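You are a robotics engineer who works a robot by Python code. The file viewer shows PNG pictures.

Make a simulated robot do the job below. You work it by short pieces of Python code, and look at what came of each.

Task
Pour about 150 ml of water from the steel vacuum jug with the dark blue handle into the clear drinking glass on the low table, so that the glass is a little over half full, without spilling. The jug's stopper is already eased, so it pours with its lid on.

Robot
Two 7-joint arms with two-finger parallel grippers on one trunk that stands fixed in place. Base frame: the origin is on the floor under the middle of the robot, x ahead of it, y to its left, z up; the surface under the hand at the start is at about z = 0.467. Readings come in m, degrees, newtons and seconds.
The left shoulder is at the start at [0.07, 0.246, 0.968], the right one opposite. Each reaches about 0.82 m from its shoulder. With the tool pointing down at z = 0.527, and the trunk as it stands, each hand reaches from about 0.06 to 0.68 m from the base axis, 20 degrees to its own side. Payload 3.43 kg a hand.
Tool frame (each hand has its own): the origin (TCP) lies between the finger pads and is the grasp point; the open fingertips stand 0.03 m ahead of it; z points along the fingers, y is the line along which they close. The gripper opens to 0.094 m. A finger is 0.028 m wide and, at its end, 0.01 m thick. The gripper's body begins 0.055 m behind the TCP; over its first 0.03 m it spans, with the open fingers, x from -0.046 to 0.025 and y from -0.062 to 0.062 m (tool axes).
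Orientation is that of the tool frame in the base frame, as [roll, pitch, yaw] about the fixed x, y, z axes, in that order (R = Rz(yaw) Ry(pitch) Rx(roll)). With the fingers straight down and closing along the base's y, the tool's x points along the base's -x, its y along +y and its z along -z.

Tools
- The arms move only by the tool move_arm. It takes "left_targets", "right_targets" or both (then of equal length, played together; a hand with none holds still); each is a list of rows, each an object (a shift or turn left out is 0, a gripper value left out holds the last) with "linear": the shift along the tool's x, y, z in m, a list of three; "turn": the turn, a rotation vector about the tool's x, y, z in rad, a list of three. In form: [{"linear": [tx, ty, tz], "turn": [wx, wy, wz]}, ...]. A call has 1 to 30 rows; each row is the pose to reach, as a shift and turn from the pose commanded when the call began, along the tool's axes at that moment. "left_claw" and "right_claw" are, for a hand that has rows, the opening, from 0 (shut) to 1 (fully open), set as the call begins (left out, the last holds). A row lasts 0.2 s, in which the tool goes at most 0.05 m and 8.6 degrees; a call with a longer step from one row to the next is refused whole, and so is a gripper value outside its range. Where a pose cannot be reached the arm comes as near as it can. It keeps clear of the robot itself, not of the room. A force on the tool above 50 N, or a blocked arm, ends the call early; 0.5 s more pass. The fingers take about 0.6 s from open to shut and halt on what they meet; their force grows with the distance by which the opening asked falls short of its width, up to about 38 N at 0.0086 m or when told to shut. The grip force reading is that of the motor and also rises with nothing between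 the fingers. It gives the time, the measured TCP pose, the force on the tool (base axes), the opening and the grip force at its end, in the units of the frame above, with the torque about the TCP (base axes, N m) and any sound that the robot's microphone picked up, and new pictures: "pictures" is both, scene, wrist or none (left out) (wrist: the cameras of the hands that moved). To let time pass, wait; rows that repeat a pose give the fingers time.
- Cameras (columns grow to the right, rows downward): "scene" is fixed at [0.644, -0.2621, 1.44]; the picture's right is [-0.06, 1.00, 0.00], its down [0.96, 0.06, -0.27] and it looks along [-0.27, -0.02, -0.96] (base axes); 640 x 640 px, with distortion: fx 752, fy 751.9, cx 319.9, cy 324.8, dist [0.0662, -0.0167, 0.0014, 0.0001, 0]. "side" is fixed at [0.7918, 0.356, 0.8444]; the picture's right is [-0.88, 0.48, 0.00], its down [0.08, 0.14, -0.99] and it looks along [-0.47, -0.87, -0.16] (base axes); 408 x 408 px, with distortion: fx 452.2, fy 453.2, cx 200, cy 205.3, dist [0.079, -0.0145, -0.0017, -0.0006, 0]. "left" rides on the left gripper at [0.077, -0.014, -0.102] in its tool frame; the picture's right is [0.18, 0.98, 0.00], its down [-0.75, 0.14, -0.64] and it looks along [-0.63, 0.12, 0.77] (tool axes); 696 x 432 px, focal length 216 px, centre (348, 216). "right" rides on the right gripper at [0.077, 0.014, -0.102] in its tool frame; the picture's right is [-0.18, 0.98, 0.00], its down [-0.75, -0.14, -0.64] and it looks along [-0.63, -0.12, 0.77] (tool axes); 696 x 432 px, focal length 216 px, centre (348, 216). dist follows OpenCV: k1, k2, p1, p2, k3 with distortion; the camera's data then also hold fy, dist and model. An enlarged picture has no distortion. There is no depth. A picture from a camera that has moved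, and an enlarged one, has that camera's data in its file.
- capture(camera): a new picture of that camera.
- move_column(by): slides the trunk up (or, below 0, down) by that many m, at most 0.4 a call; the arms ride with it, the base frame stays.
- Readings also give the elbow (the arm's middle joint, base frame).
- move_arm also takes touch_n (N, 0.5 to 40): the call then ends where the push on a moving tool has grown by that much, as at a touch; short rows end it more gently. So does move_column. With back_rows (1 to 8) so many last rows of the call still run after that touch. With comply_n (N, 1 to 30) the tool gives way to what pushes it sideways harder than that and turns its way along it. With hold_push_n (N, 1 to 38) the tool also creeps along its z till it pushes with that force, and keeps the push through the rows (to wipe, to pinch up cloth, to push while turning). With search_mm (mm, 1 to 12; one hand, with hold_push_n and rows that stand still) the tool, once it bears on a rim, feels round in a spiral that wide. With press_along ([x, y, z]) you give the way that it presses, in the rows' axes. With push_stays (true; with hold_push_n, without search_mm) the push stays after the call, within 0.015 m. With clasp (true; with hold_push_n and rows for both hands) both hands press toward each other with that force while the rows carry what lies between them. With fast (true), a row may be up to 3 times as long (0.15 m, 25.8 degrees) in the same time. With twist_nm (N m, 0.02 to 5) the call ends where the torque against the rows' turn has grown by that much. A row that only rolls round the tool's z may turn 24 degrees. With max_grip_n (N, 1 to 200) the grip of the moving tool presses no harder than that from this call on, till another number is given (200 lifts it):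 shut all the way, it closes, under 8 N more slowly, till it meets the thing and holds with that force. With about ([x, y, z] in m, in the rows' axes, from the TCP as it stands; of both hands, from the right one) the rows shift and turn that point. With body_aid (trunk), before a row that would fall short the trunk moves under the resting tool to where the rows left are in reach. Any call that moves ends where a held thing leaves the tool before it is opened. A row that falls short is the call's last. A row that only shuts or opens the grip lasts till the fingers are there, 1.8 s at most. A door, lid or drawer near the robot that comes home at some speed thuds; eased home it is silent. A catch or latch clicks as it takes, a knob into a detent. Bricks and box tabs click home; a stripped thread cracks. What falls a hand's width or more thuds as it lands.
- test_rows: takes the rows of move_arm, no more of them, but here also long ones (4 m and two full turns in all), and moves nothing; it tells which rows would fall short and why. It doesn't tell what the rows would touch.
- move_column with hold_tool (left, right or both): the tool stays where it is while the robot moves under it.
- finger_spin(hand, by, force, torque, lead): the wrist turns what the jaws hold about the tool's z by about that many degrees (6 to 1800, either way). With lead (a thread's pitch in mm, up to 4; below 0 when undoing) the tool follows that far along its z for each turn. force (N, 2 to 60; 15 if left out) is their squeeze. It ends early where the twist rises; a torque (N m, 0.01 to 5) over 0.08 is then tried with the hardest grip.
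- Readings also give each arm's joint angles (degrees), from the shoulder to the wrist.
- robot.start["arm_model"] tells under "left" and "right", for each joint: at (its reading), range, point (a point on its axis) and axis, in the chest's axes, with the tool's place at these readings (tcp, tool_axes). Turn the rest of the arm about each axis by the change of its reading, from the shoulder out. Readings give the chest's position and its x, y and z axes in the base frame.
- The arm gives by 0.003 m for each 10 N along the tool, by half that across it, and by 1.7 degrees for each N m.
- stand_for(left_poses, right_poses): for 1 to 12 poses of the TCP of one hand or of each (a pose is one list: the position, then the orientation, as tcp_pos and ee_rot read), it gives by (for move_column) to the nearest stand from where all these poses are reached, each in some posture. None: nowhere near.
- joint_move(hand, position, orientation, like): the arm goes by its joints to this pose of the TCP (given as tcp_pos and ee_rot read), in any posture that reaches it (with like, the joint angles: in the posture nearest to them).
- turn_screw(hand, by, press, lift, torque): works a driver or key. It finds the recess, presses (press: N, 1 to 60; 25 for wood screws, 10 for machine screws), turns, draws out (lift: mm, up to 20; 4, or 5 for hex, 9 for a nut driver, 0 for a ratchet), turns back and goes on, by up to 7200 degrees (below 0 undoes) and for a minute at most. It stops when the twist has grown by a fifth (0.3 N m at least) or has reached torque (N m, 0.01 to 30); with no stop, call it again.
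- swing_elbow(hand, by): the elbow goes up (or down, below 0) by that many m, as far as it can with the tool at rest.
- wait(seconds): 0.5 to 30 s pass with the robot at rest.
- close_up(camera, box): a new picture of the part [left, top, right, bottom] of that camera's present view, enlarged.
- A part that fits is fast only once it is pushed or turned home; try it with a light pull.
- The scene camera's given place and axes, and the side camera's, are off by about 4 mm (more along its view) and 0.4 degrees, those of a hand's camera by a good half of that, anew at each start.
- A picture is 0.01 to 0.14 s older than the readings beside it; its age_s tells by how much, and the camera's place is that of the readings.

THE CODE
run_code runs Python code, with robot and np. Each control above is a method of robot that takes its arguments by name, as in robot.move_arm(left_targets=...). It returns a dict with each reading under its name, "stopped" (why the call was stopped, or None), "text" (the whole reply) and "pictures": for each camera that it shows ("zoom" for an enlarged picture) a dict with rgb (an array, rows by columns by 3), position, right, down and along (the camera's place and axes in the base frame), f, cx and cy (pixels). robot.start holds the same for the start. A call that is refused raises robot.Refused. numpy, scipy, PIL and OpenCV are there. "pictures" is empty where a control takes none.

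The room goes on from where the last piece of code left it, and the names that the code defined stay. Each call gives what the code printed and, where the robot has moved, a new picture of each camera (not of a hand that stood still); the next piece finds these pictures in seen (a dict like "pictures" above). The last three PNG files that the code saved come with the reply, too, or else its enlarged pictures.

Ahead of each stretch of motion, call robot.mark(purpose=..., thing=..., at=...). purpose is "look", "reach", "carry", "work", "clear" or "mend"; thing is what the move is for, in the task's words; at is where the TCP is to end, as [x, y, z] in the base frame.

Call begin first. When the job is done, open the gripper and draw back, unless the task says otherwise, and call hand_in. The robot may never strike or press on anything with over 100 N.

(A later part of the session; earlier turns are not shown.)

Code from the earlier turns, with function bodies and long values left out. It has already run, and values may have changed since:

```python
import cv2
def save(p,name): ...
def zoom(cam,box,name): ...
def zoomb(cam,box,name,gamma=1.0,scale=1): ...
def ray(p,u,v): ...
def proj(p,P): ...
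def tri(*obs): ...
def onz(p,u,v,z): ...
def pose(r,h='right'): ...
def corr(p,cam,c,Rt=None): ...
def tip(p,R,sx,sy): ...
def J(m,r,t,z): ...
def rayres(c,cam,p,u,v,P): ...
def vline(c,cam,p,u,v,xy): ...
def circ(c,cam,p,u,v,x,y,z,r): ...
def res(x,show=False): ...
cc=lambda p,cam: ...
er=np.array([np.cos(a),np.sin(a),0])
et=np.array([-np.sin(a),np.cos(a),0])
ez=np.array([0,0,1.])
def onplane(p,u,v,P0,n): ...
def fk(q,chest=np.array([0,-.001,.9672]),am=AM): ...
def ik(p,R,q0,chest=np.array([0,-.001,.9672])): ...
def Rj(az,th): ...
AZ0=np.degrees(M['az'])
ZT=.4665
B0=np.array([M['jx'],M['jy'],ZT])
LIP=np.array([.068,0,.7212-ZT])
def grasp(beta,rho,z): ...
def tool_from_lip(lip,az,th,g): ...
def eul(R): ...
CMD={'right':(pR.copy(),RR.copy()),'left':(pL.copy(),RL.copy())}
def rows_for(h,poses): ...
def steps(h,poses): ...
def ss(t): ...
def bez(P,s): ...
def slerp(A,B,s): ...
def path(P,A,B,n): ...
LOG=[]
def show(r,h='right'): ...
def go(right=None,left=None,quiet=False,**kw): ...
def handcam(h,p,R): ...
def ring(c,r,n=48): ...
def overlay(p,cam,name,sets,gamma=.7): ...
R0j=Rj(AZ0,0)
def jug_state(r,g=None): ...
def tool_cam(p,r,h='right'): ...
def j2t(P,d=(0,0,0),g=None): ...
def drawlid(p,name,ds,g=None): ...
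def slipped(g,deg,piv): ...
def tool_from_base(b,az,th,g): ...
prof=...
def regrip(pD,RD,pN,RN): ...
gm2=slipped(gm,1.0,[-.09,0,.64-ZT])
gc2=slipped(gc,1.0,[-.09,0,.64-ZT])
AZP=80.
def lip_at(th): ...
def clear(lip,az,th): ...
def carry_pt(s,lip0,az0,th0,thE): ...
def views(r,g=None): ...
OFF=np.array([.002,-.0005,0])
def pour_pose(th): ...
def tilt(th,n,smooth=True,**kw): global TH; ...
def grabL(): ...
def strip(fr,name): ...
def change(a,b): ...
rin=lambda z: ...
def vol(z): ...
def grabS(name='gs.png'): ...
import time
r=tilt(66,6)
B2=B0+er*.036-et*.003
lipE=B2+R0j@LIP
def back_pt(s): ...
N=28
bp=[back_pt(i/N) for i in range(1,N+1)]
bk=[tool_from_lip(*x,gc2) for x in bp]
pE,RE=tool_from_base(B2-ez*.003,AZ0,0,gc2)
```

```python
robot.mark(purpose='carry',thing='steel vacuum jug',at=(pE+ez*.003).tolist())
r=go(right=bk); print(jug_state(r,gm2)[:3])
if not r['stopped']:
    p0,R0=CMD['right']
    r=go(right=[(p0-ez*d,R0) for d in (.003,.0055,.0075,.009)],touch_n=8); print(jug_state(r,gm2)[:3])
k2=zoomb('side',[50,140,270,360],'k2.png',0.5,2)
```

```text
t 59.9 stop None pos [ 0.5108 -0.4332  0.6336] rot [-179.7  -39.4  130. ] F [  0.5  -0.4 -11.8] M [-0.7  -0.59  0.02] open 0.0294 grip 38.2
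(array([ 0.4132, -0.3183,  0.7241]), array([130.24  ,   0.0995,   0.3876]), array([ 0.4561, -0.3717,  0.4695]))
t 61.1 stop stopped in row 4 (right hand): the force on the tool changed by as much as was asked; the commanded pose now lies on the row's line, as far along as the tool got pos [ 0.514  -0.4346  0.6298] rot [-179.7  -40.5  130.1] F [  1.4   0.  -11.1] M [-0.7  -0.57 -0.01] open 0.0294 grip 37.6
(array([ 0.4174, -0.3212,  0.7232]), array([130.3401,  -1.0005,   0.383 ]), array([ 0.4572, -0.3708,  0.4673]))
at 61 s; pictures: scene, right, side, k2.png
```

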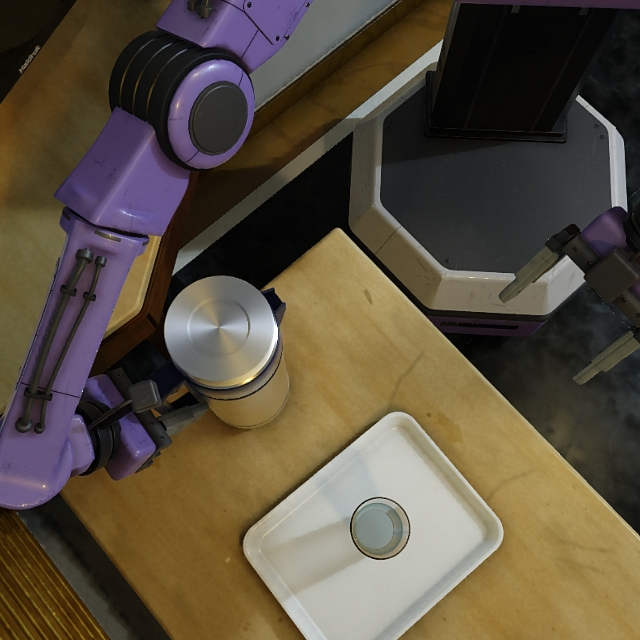

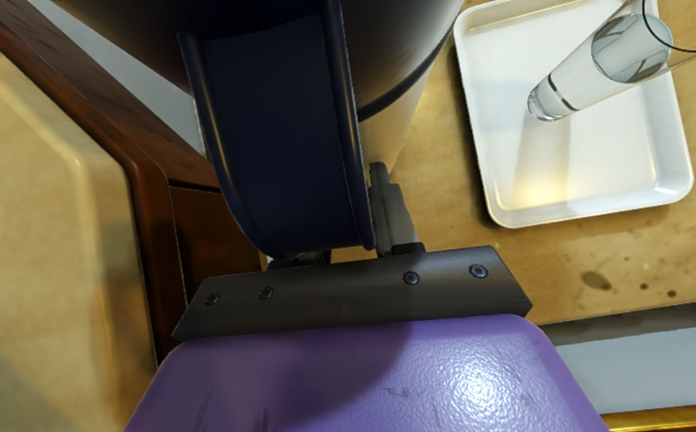

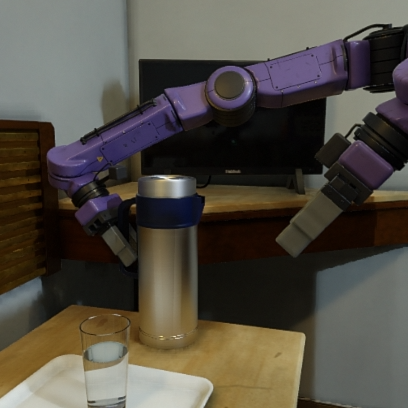

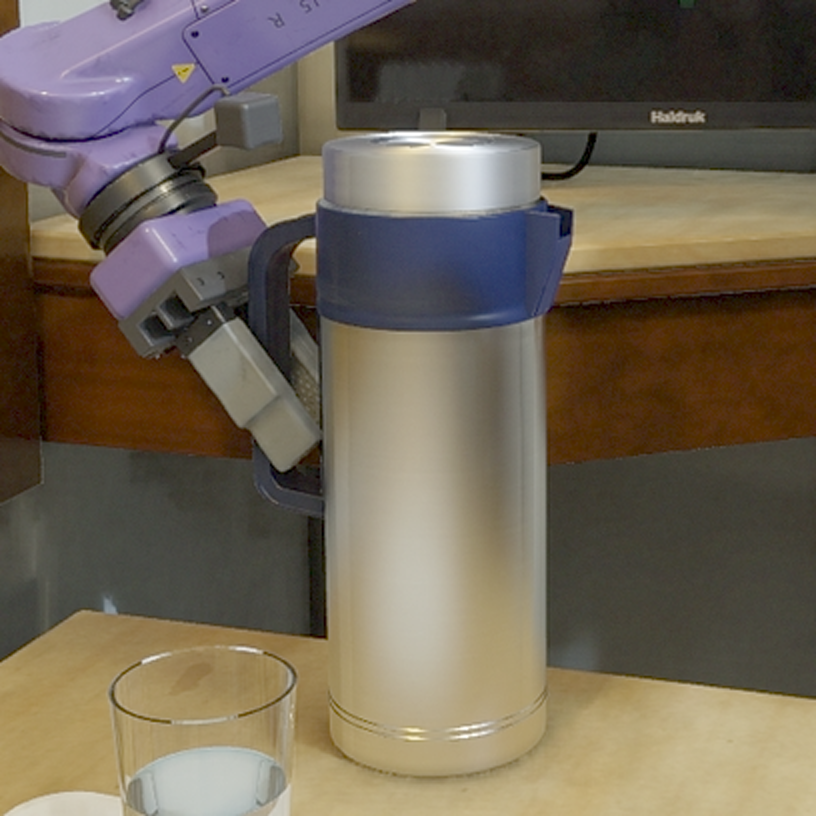

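```python
print(r['text'])
k1=zoomb('scene',[120,250,310,440],'k1.png',0.6,1)
k6=zoomb('side',[130,295,204,369],'k6.png',0.6,2)
k7=zoomb('side',[130,160,204,234],'k7.png',0.6,2)
print(tri((cc(seen['scene'],'scene'),219,327),(cc(k2,'side'),431,143)))
p0,R0=CMD['right']
Rout=R0j@grasp(20,0,0)[1]; pOut=p0+ez*.20-er*.012
ret=[(p0,R0)]*2+[(bez([p0,p0-er*.012+ez*.03,pOut-ez*.08-er*.006,pOut],ss(i/11)),slerp(R0,Rout,ss((i/11-.15)/.85))) for i in range(1,12)]
Bn=np.array([.4572,-.3715,ZT])
for p,R in ret:
    o=[]
    for x,s in [(.014,.03),(.025,-.055),(.1,-.11)]:
        P=p+R@[x,0,s]-Bn; q=(-(P@er),P[2]+ZT); o.append((round(q[0],4),round(q[1],3),round(-cv2.pointPolygonTest((prof*1000).astype(np.float32),(q[0]*1000,q[1]*1000),True),1)))
    print(np.array(o).tolist(),round(-(p-R[:,2]*.19-B0)@er,3))
print(steps('right',ret),robot.test_rows(right_targets=rows_for('right',ret))['text'])
```

```text
t: 61.1
left_tcp_pos: [0.4262, -0.0435, 0.7423]
left_ee_rot: [-179.9, 39.9, 131.9]
left_force: [-0.1, 0.1, -0.6]
left_moment: [0.03, -0.04, 0.02]
left_opening: 0.0941
left_grasp_force: 0.0
left_joint angles: [104.2, 27.3, 63.1, 124.0, 34.5, 51.2, -122.9]
left_elbow: [0.3334, 0.3591, 1.0208]
right_tcp_pos: [0.514, -0.4346, 0.6298]
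right_ee_rot: [-179.7, -40.5, 130.1]
right_force: [1.4, 0.0, -11.1]
right_moment: [-0.7, -0.57, -0.01]
right_opening: 0.0294
right_grasp_force: 37.6
right_joint angles: [82.0, 33.0, 27.1, 23.1, 33.8, -123.1, 66.3]
right_elbow: [0.312, -0.3956, 0.9091]
right joints allow a turn about the tool's z of: [110.0, -250.0]
trunk travel left (down, up): [-0.55, 0.29]
chest position: [0.0009, -0.0006, 0.9687]
chest axes: [[1.0, 0.0, -0.001], [0.0, 1.0, 0.0008], [0.001, -0.0008, 1.0]]
stopped in row 4 (right hand): the force on the tool changed by as much as was asked; the commanded pose now lies on the row's line, as far along as the tool got
(array([ 0.4593, -0.3713,  0.7622]), array([0.0002, 0.0002]))
[[0.0547, 0.616, 0.3], [0.1016, 0.688, 6.3], [0.0803, 0.778, 56.0]] 0.177
[[0.0547, 0.616, 0.3], [0.1016, 0.688, 6.3], [0.0803, 0.778, 56.0]] 0.177
[[0.0556, 0.618, -0.6], [0.1024, 0.69, 7.1], [0.0811, 0.781, 58.3]] 0.177
[[0.0578, 0.625, -2.8], [0.1045, 0.697, 9.3], [0.083, 0.788, 65.5]] 0.179
[[0.061, 0.637, -6.0], [0.1063, 0.71, 14.2], [0.0832, 0.8, 77.9]] 0.18
[[0.0646, 0.656, -9.6], [0.1073, 0.73, 25.6], [0.0809, 0.819, 96.0]] 0.177
[[0.068, 0.68, -13.0], [0.1071, 0.756, 45.1], [0.0764, 0.844, 119.3]] 0.173
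[[0.0709, 0.708, -14.8], [0.1056, 0.786, 70.8], [0.0701, 0.872, 146.3]] 0.166
[[0.0727, 0.737, 14.0], [0.103, 0.817, 99.1], [0.0626, 0.901, 174.5]] 0.157
[[0.0736, 0.764, 40.5], [0.0995, 0.846, 126.1], [0.0548, 0.927, 200.7]] 0.148
[[0.0738, 0.786, 62.3], [0.096, 0.869, 147.9], [0.0477, 0.949, 222.0]] 0.139
[[0.0736, 0.801, 76.7], [0.0933, 0.884, 162.4], [0.0425, 0.962, 236.1]] 0.133
[[0.0734, 0.806, 81.9], [0.0922, 0.89, 167.6], [0.0405, 0.967, 241.2]] 0.13
(np.float64(0.030710734986212646), np.float64(3.2718956853344072)) every row is in reach
at 61 s; pictures: scene, side, k1.png, k6.png, k7.png
```

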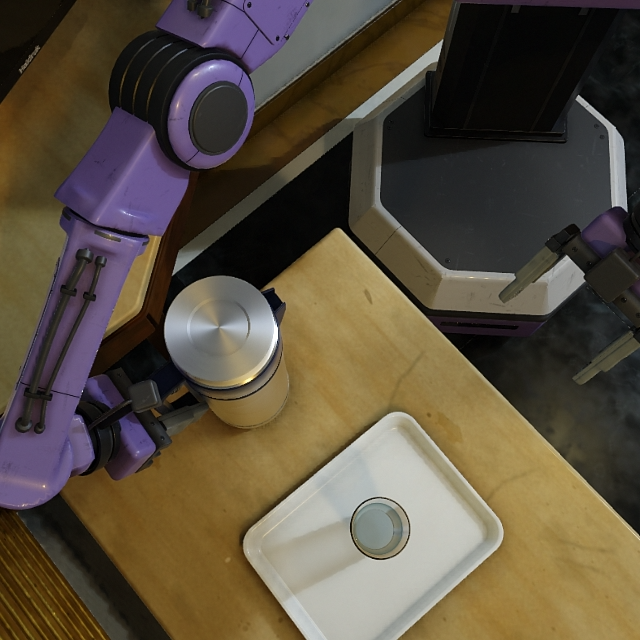

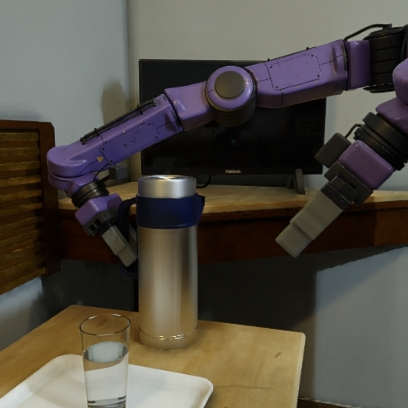

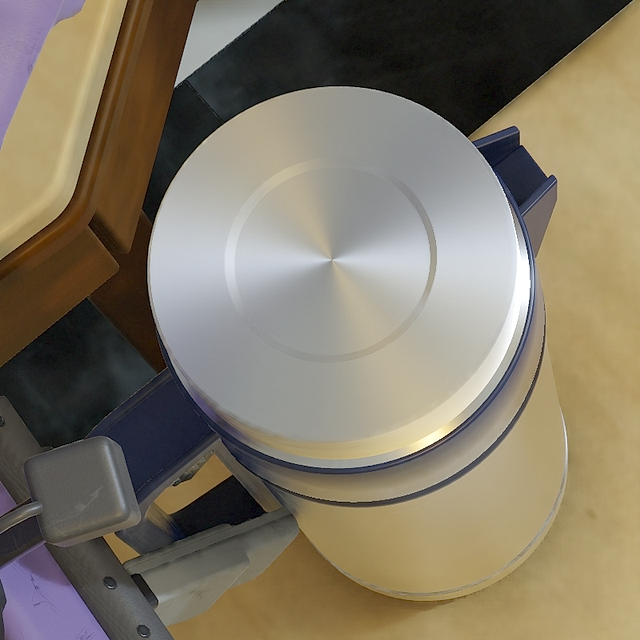

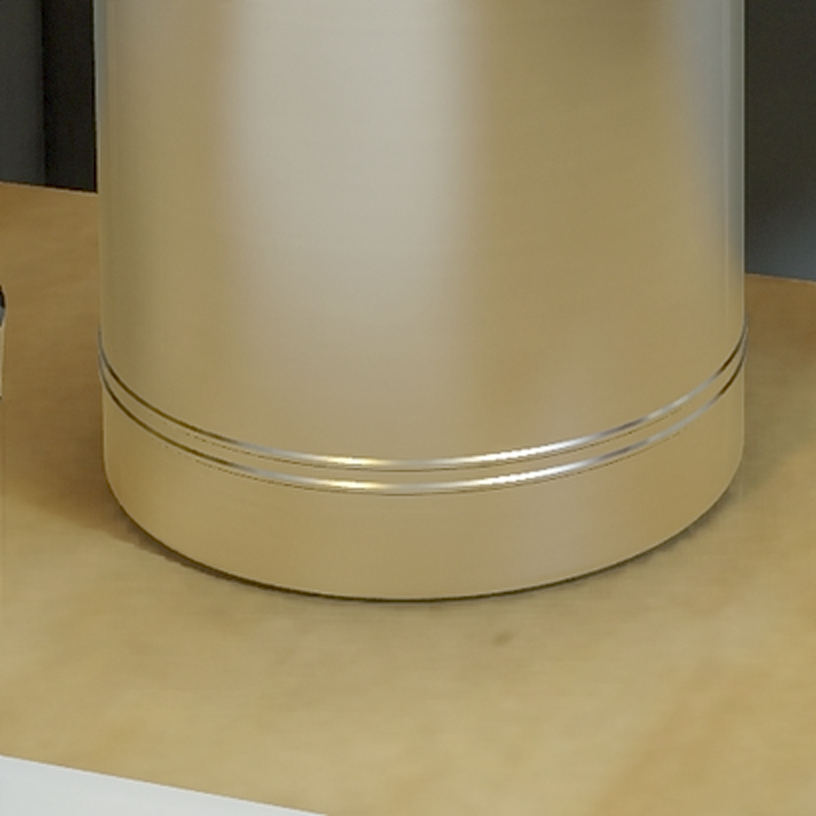

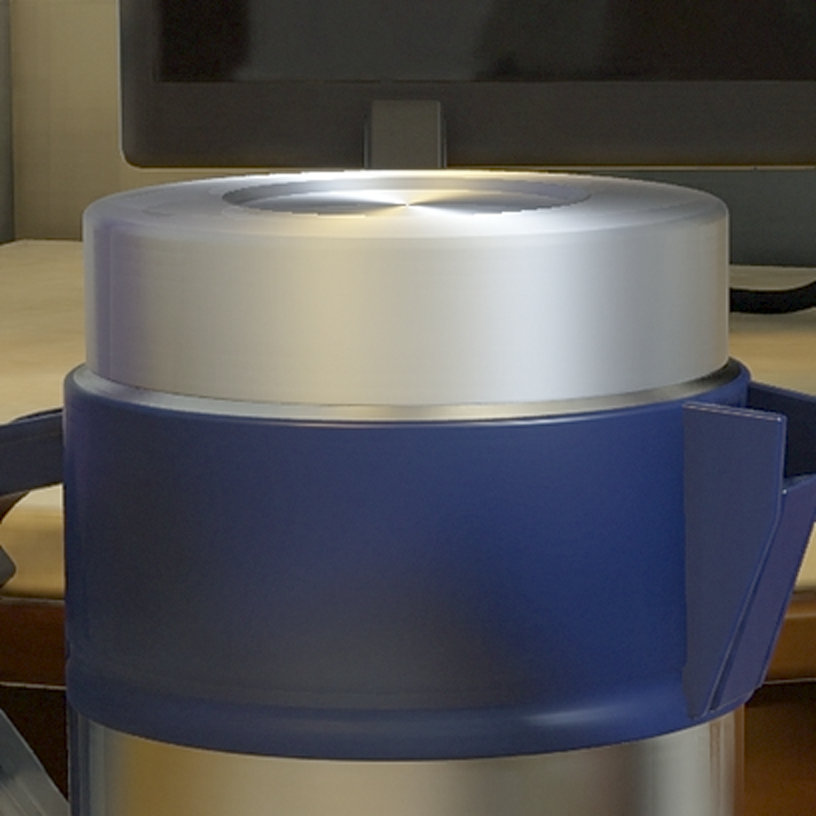

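```python
robot.mark(purpose='clear',thing='steel vacuum jug',at=pOut.tolist())
r=go(right=ret,right_claw=.65); print(r['text'])
k1=zoomb('scene',[120,250,310,440],'k1.png',0.6,1)
k7=zoomb('side',[130,160,204,234],'k7.png',0.6,2)
gs=grabS()
tr=zoomb('scene',[230,360,510,640],'tr.png',0.9,1)
print([l for x in LOG for l in x['text'].splitlines() if 'sound' in l.lower()])
```

```text
t 65.3 stop None pos [ 0.5151 -0.4378  0.8318] rot [179.8 -19.6 130.1] F [ 0.6 -0.6  0.5] M [0.03 0.01 0.03] open 0.0615 grip 0.0
t: 65.3
left_tcp_pos: [0.4256, -0.0431, 0.7419]
left_ee_rot: [-180.0, 40.0, 132.0]
left_force: [0.2, 0.2, -1.1]
left_moment: [0.02, 0.04, -0.04]
left_opening: 0.0941
left_grasp_force: 0.0
left_joint angles: [104.3, 27.3, 63.1, 124.1, 34.6, 51.2, -122.9]
left_elbow: [0.3377, 0.3558, 1.022]
right_tcp_pos: [0.5151, -0.4378, 0.8318]
right_ee_rot: [179.8, -19.6, 130.1]
right_force: [0.6, -0.6, 0.5]
right_moment: [0.03, 0.01, 0.03]
right_opening: 0.0615
right_grasp_force: 0.0
right_joint angles: [137.9, 40.4, 8.1, 70.7, 5.9, -99.2, 69.9]
right_elbow: [0.2408, -0.4304, 1.1158]
right joints allow a turn about the tool's z of: [130.0, -280.0]
trunk travel left (down, up): [-0.55, 0.29]
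chest position: [0.0004, -0.0007, 0.9685]
chest axes: [[1.0, 0.0, -0.0001], [0.0, 1.0, 0.0002], [0.0001, -0.0002, 1.0]]
[]
at 65 s; pictures: scene, right, side, k7.png, gs.png, tr.png
```

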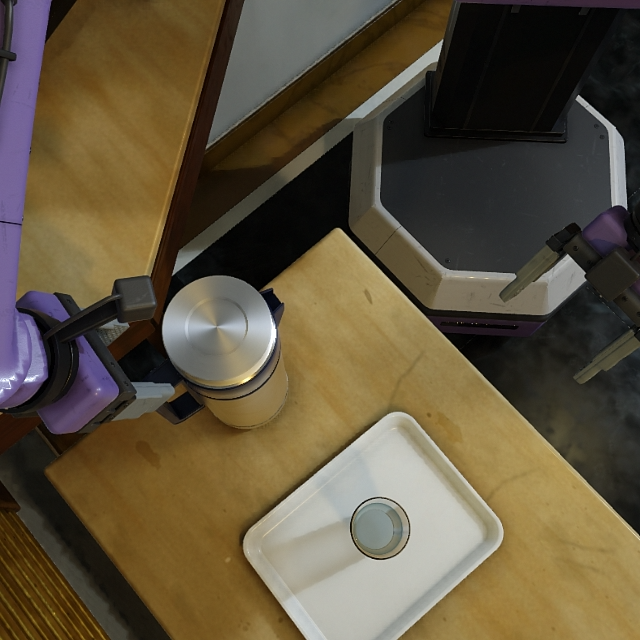

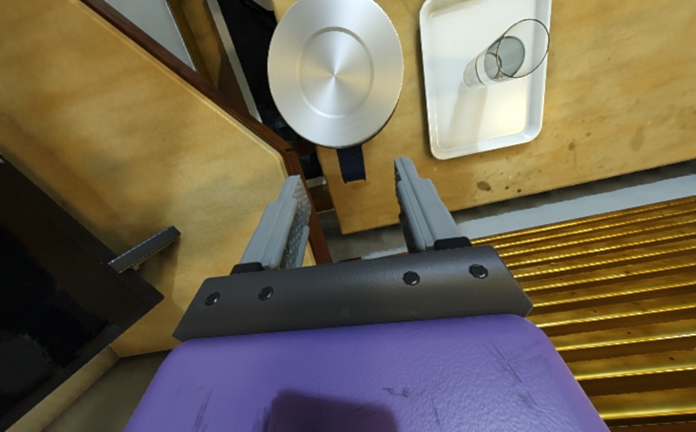

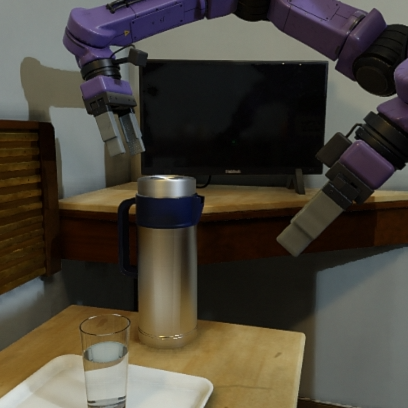

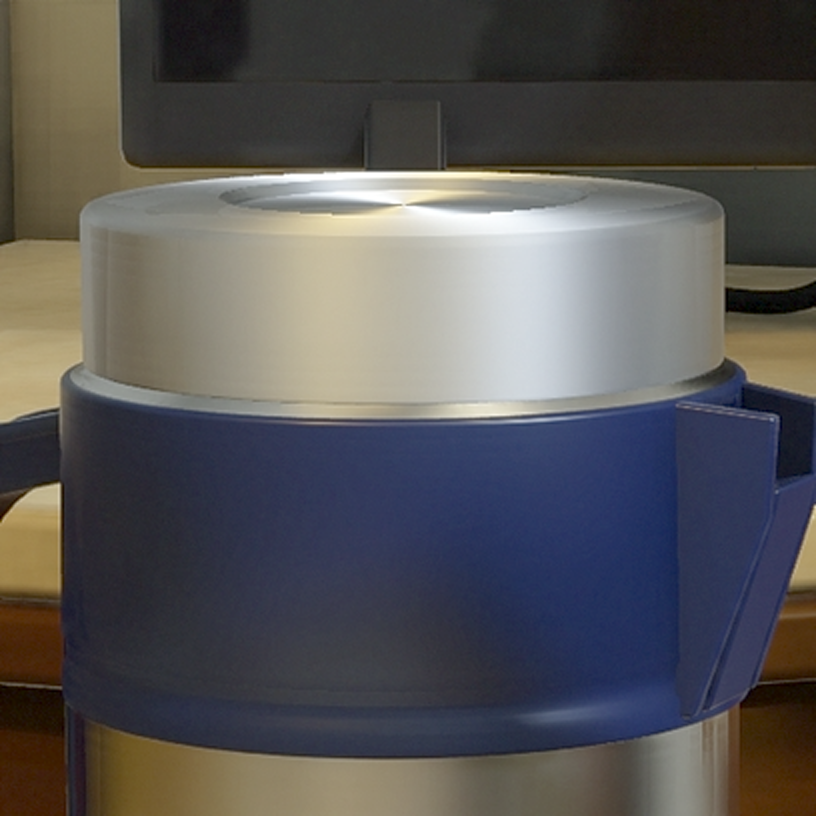

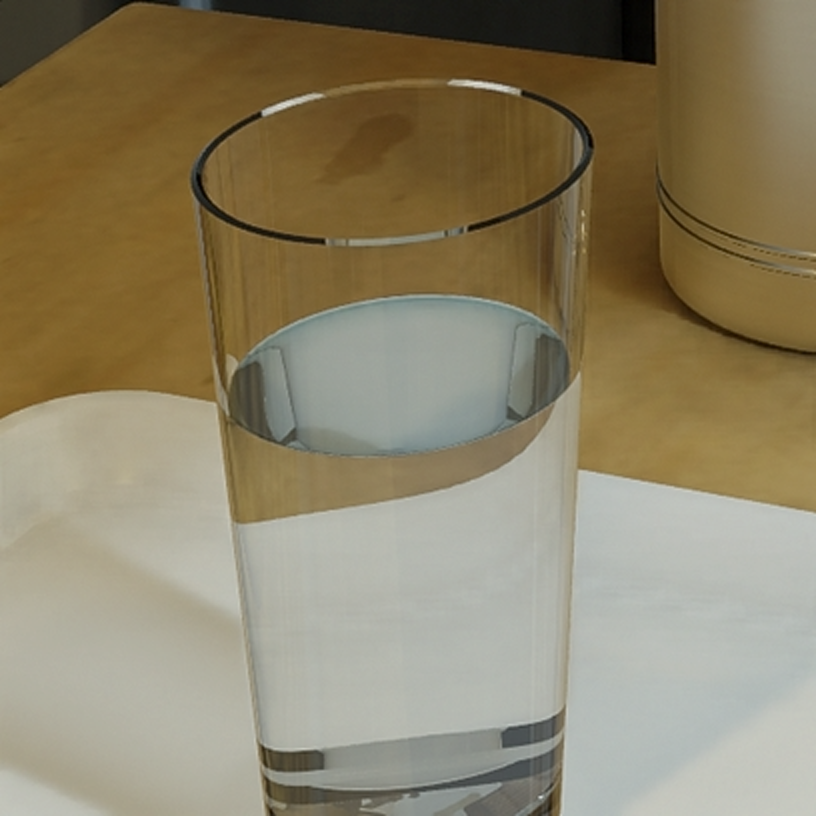

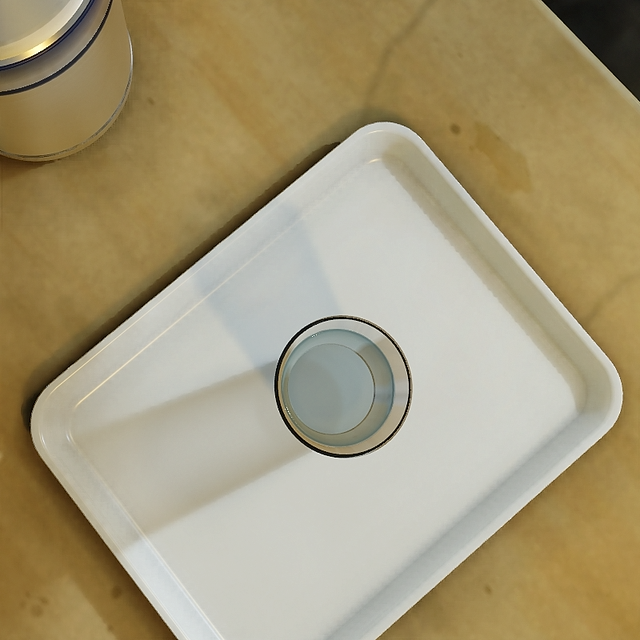

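Request:
hand_in()

```text
Handed in.
```

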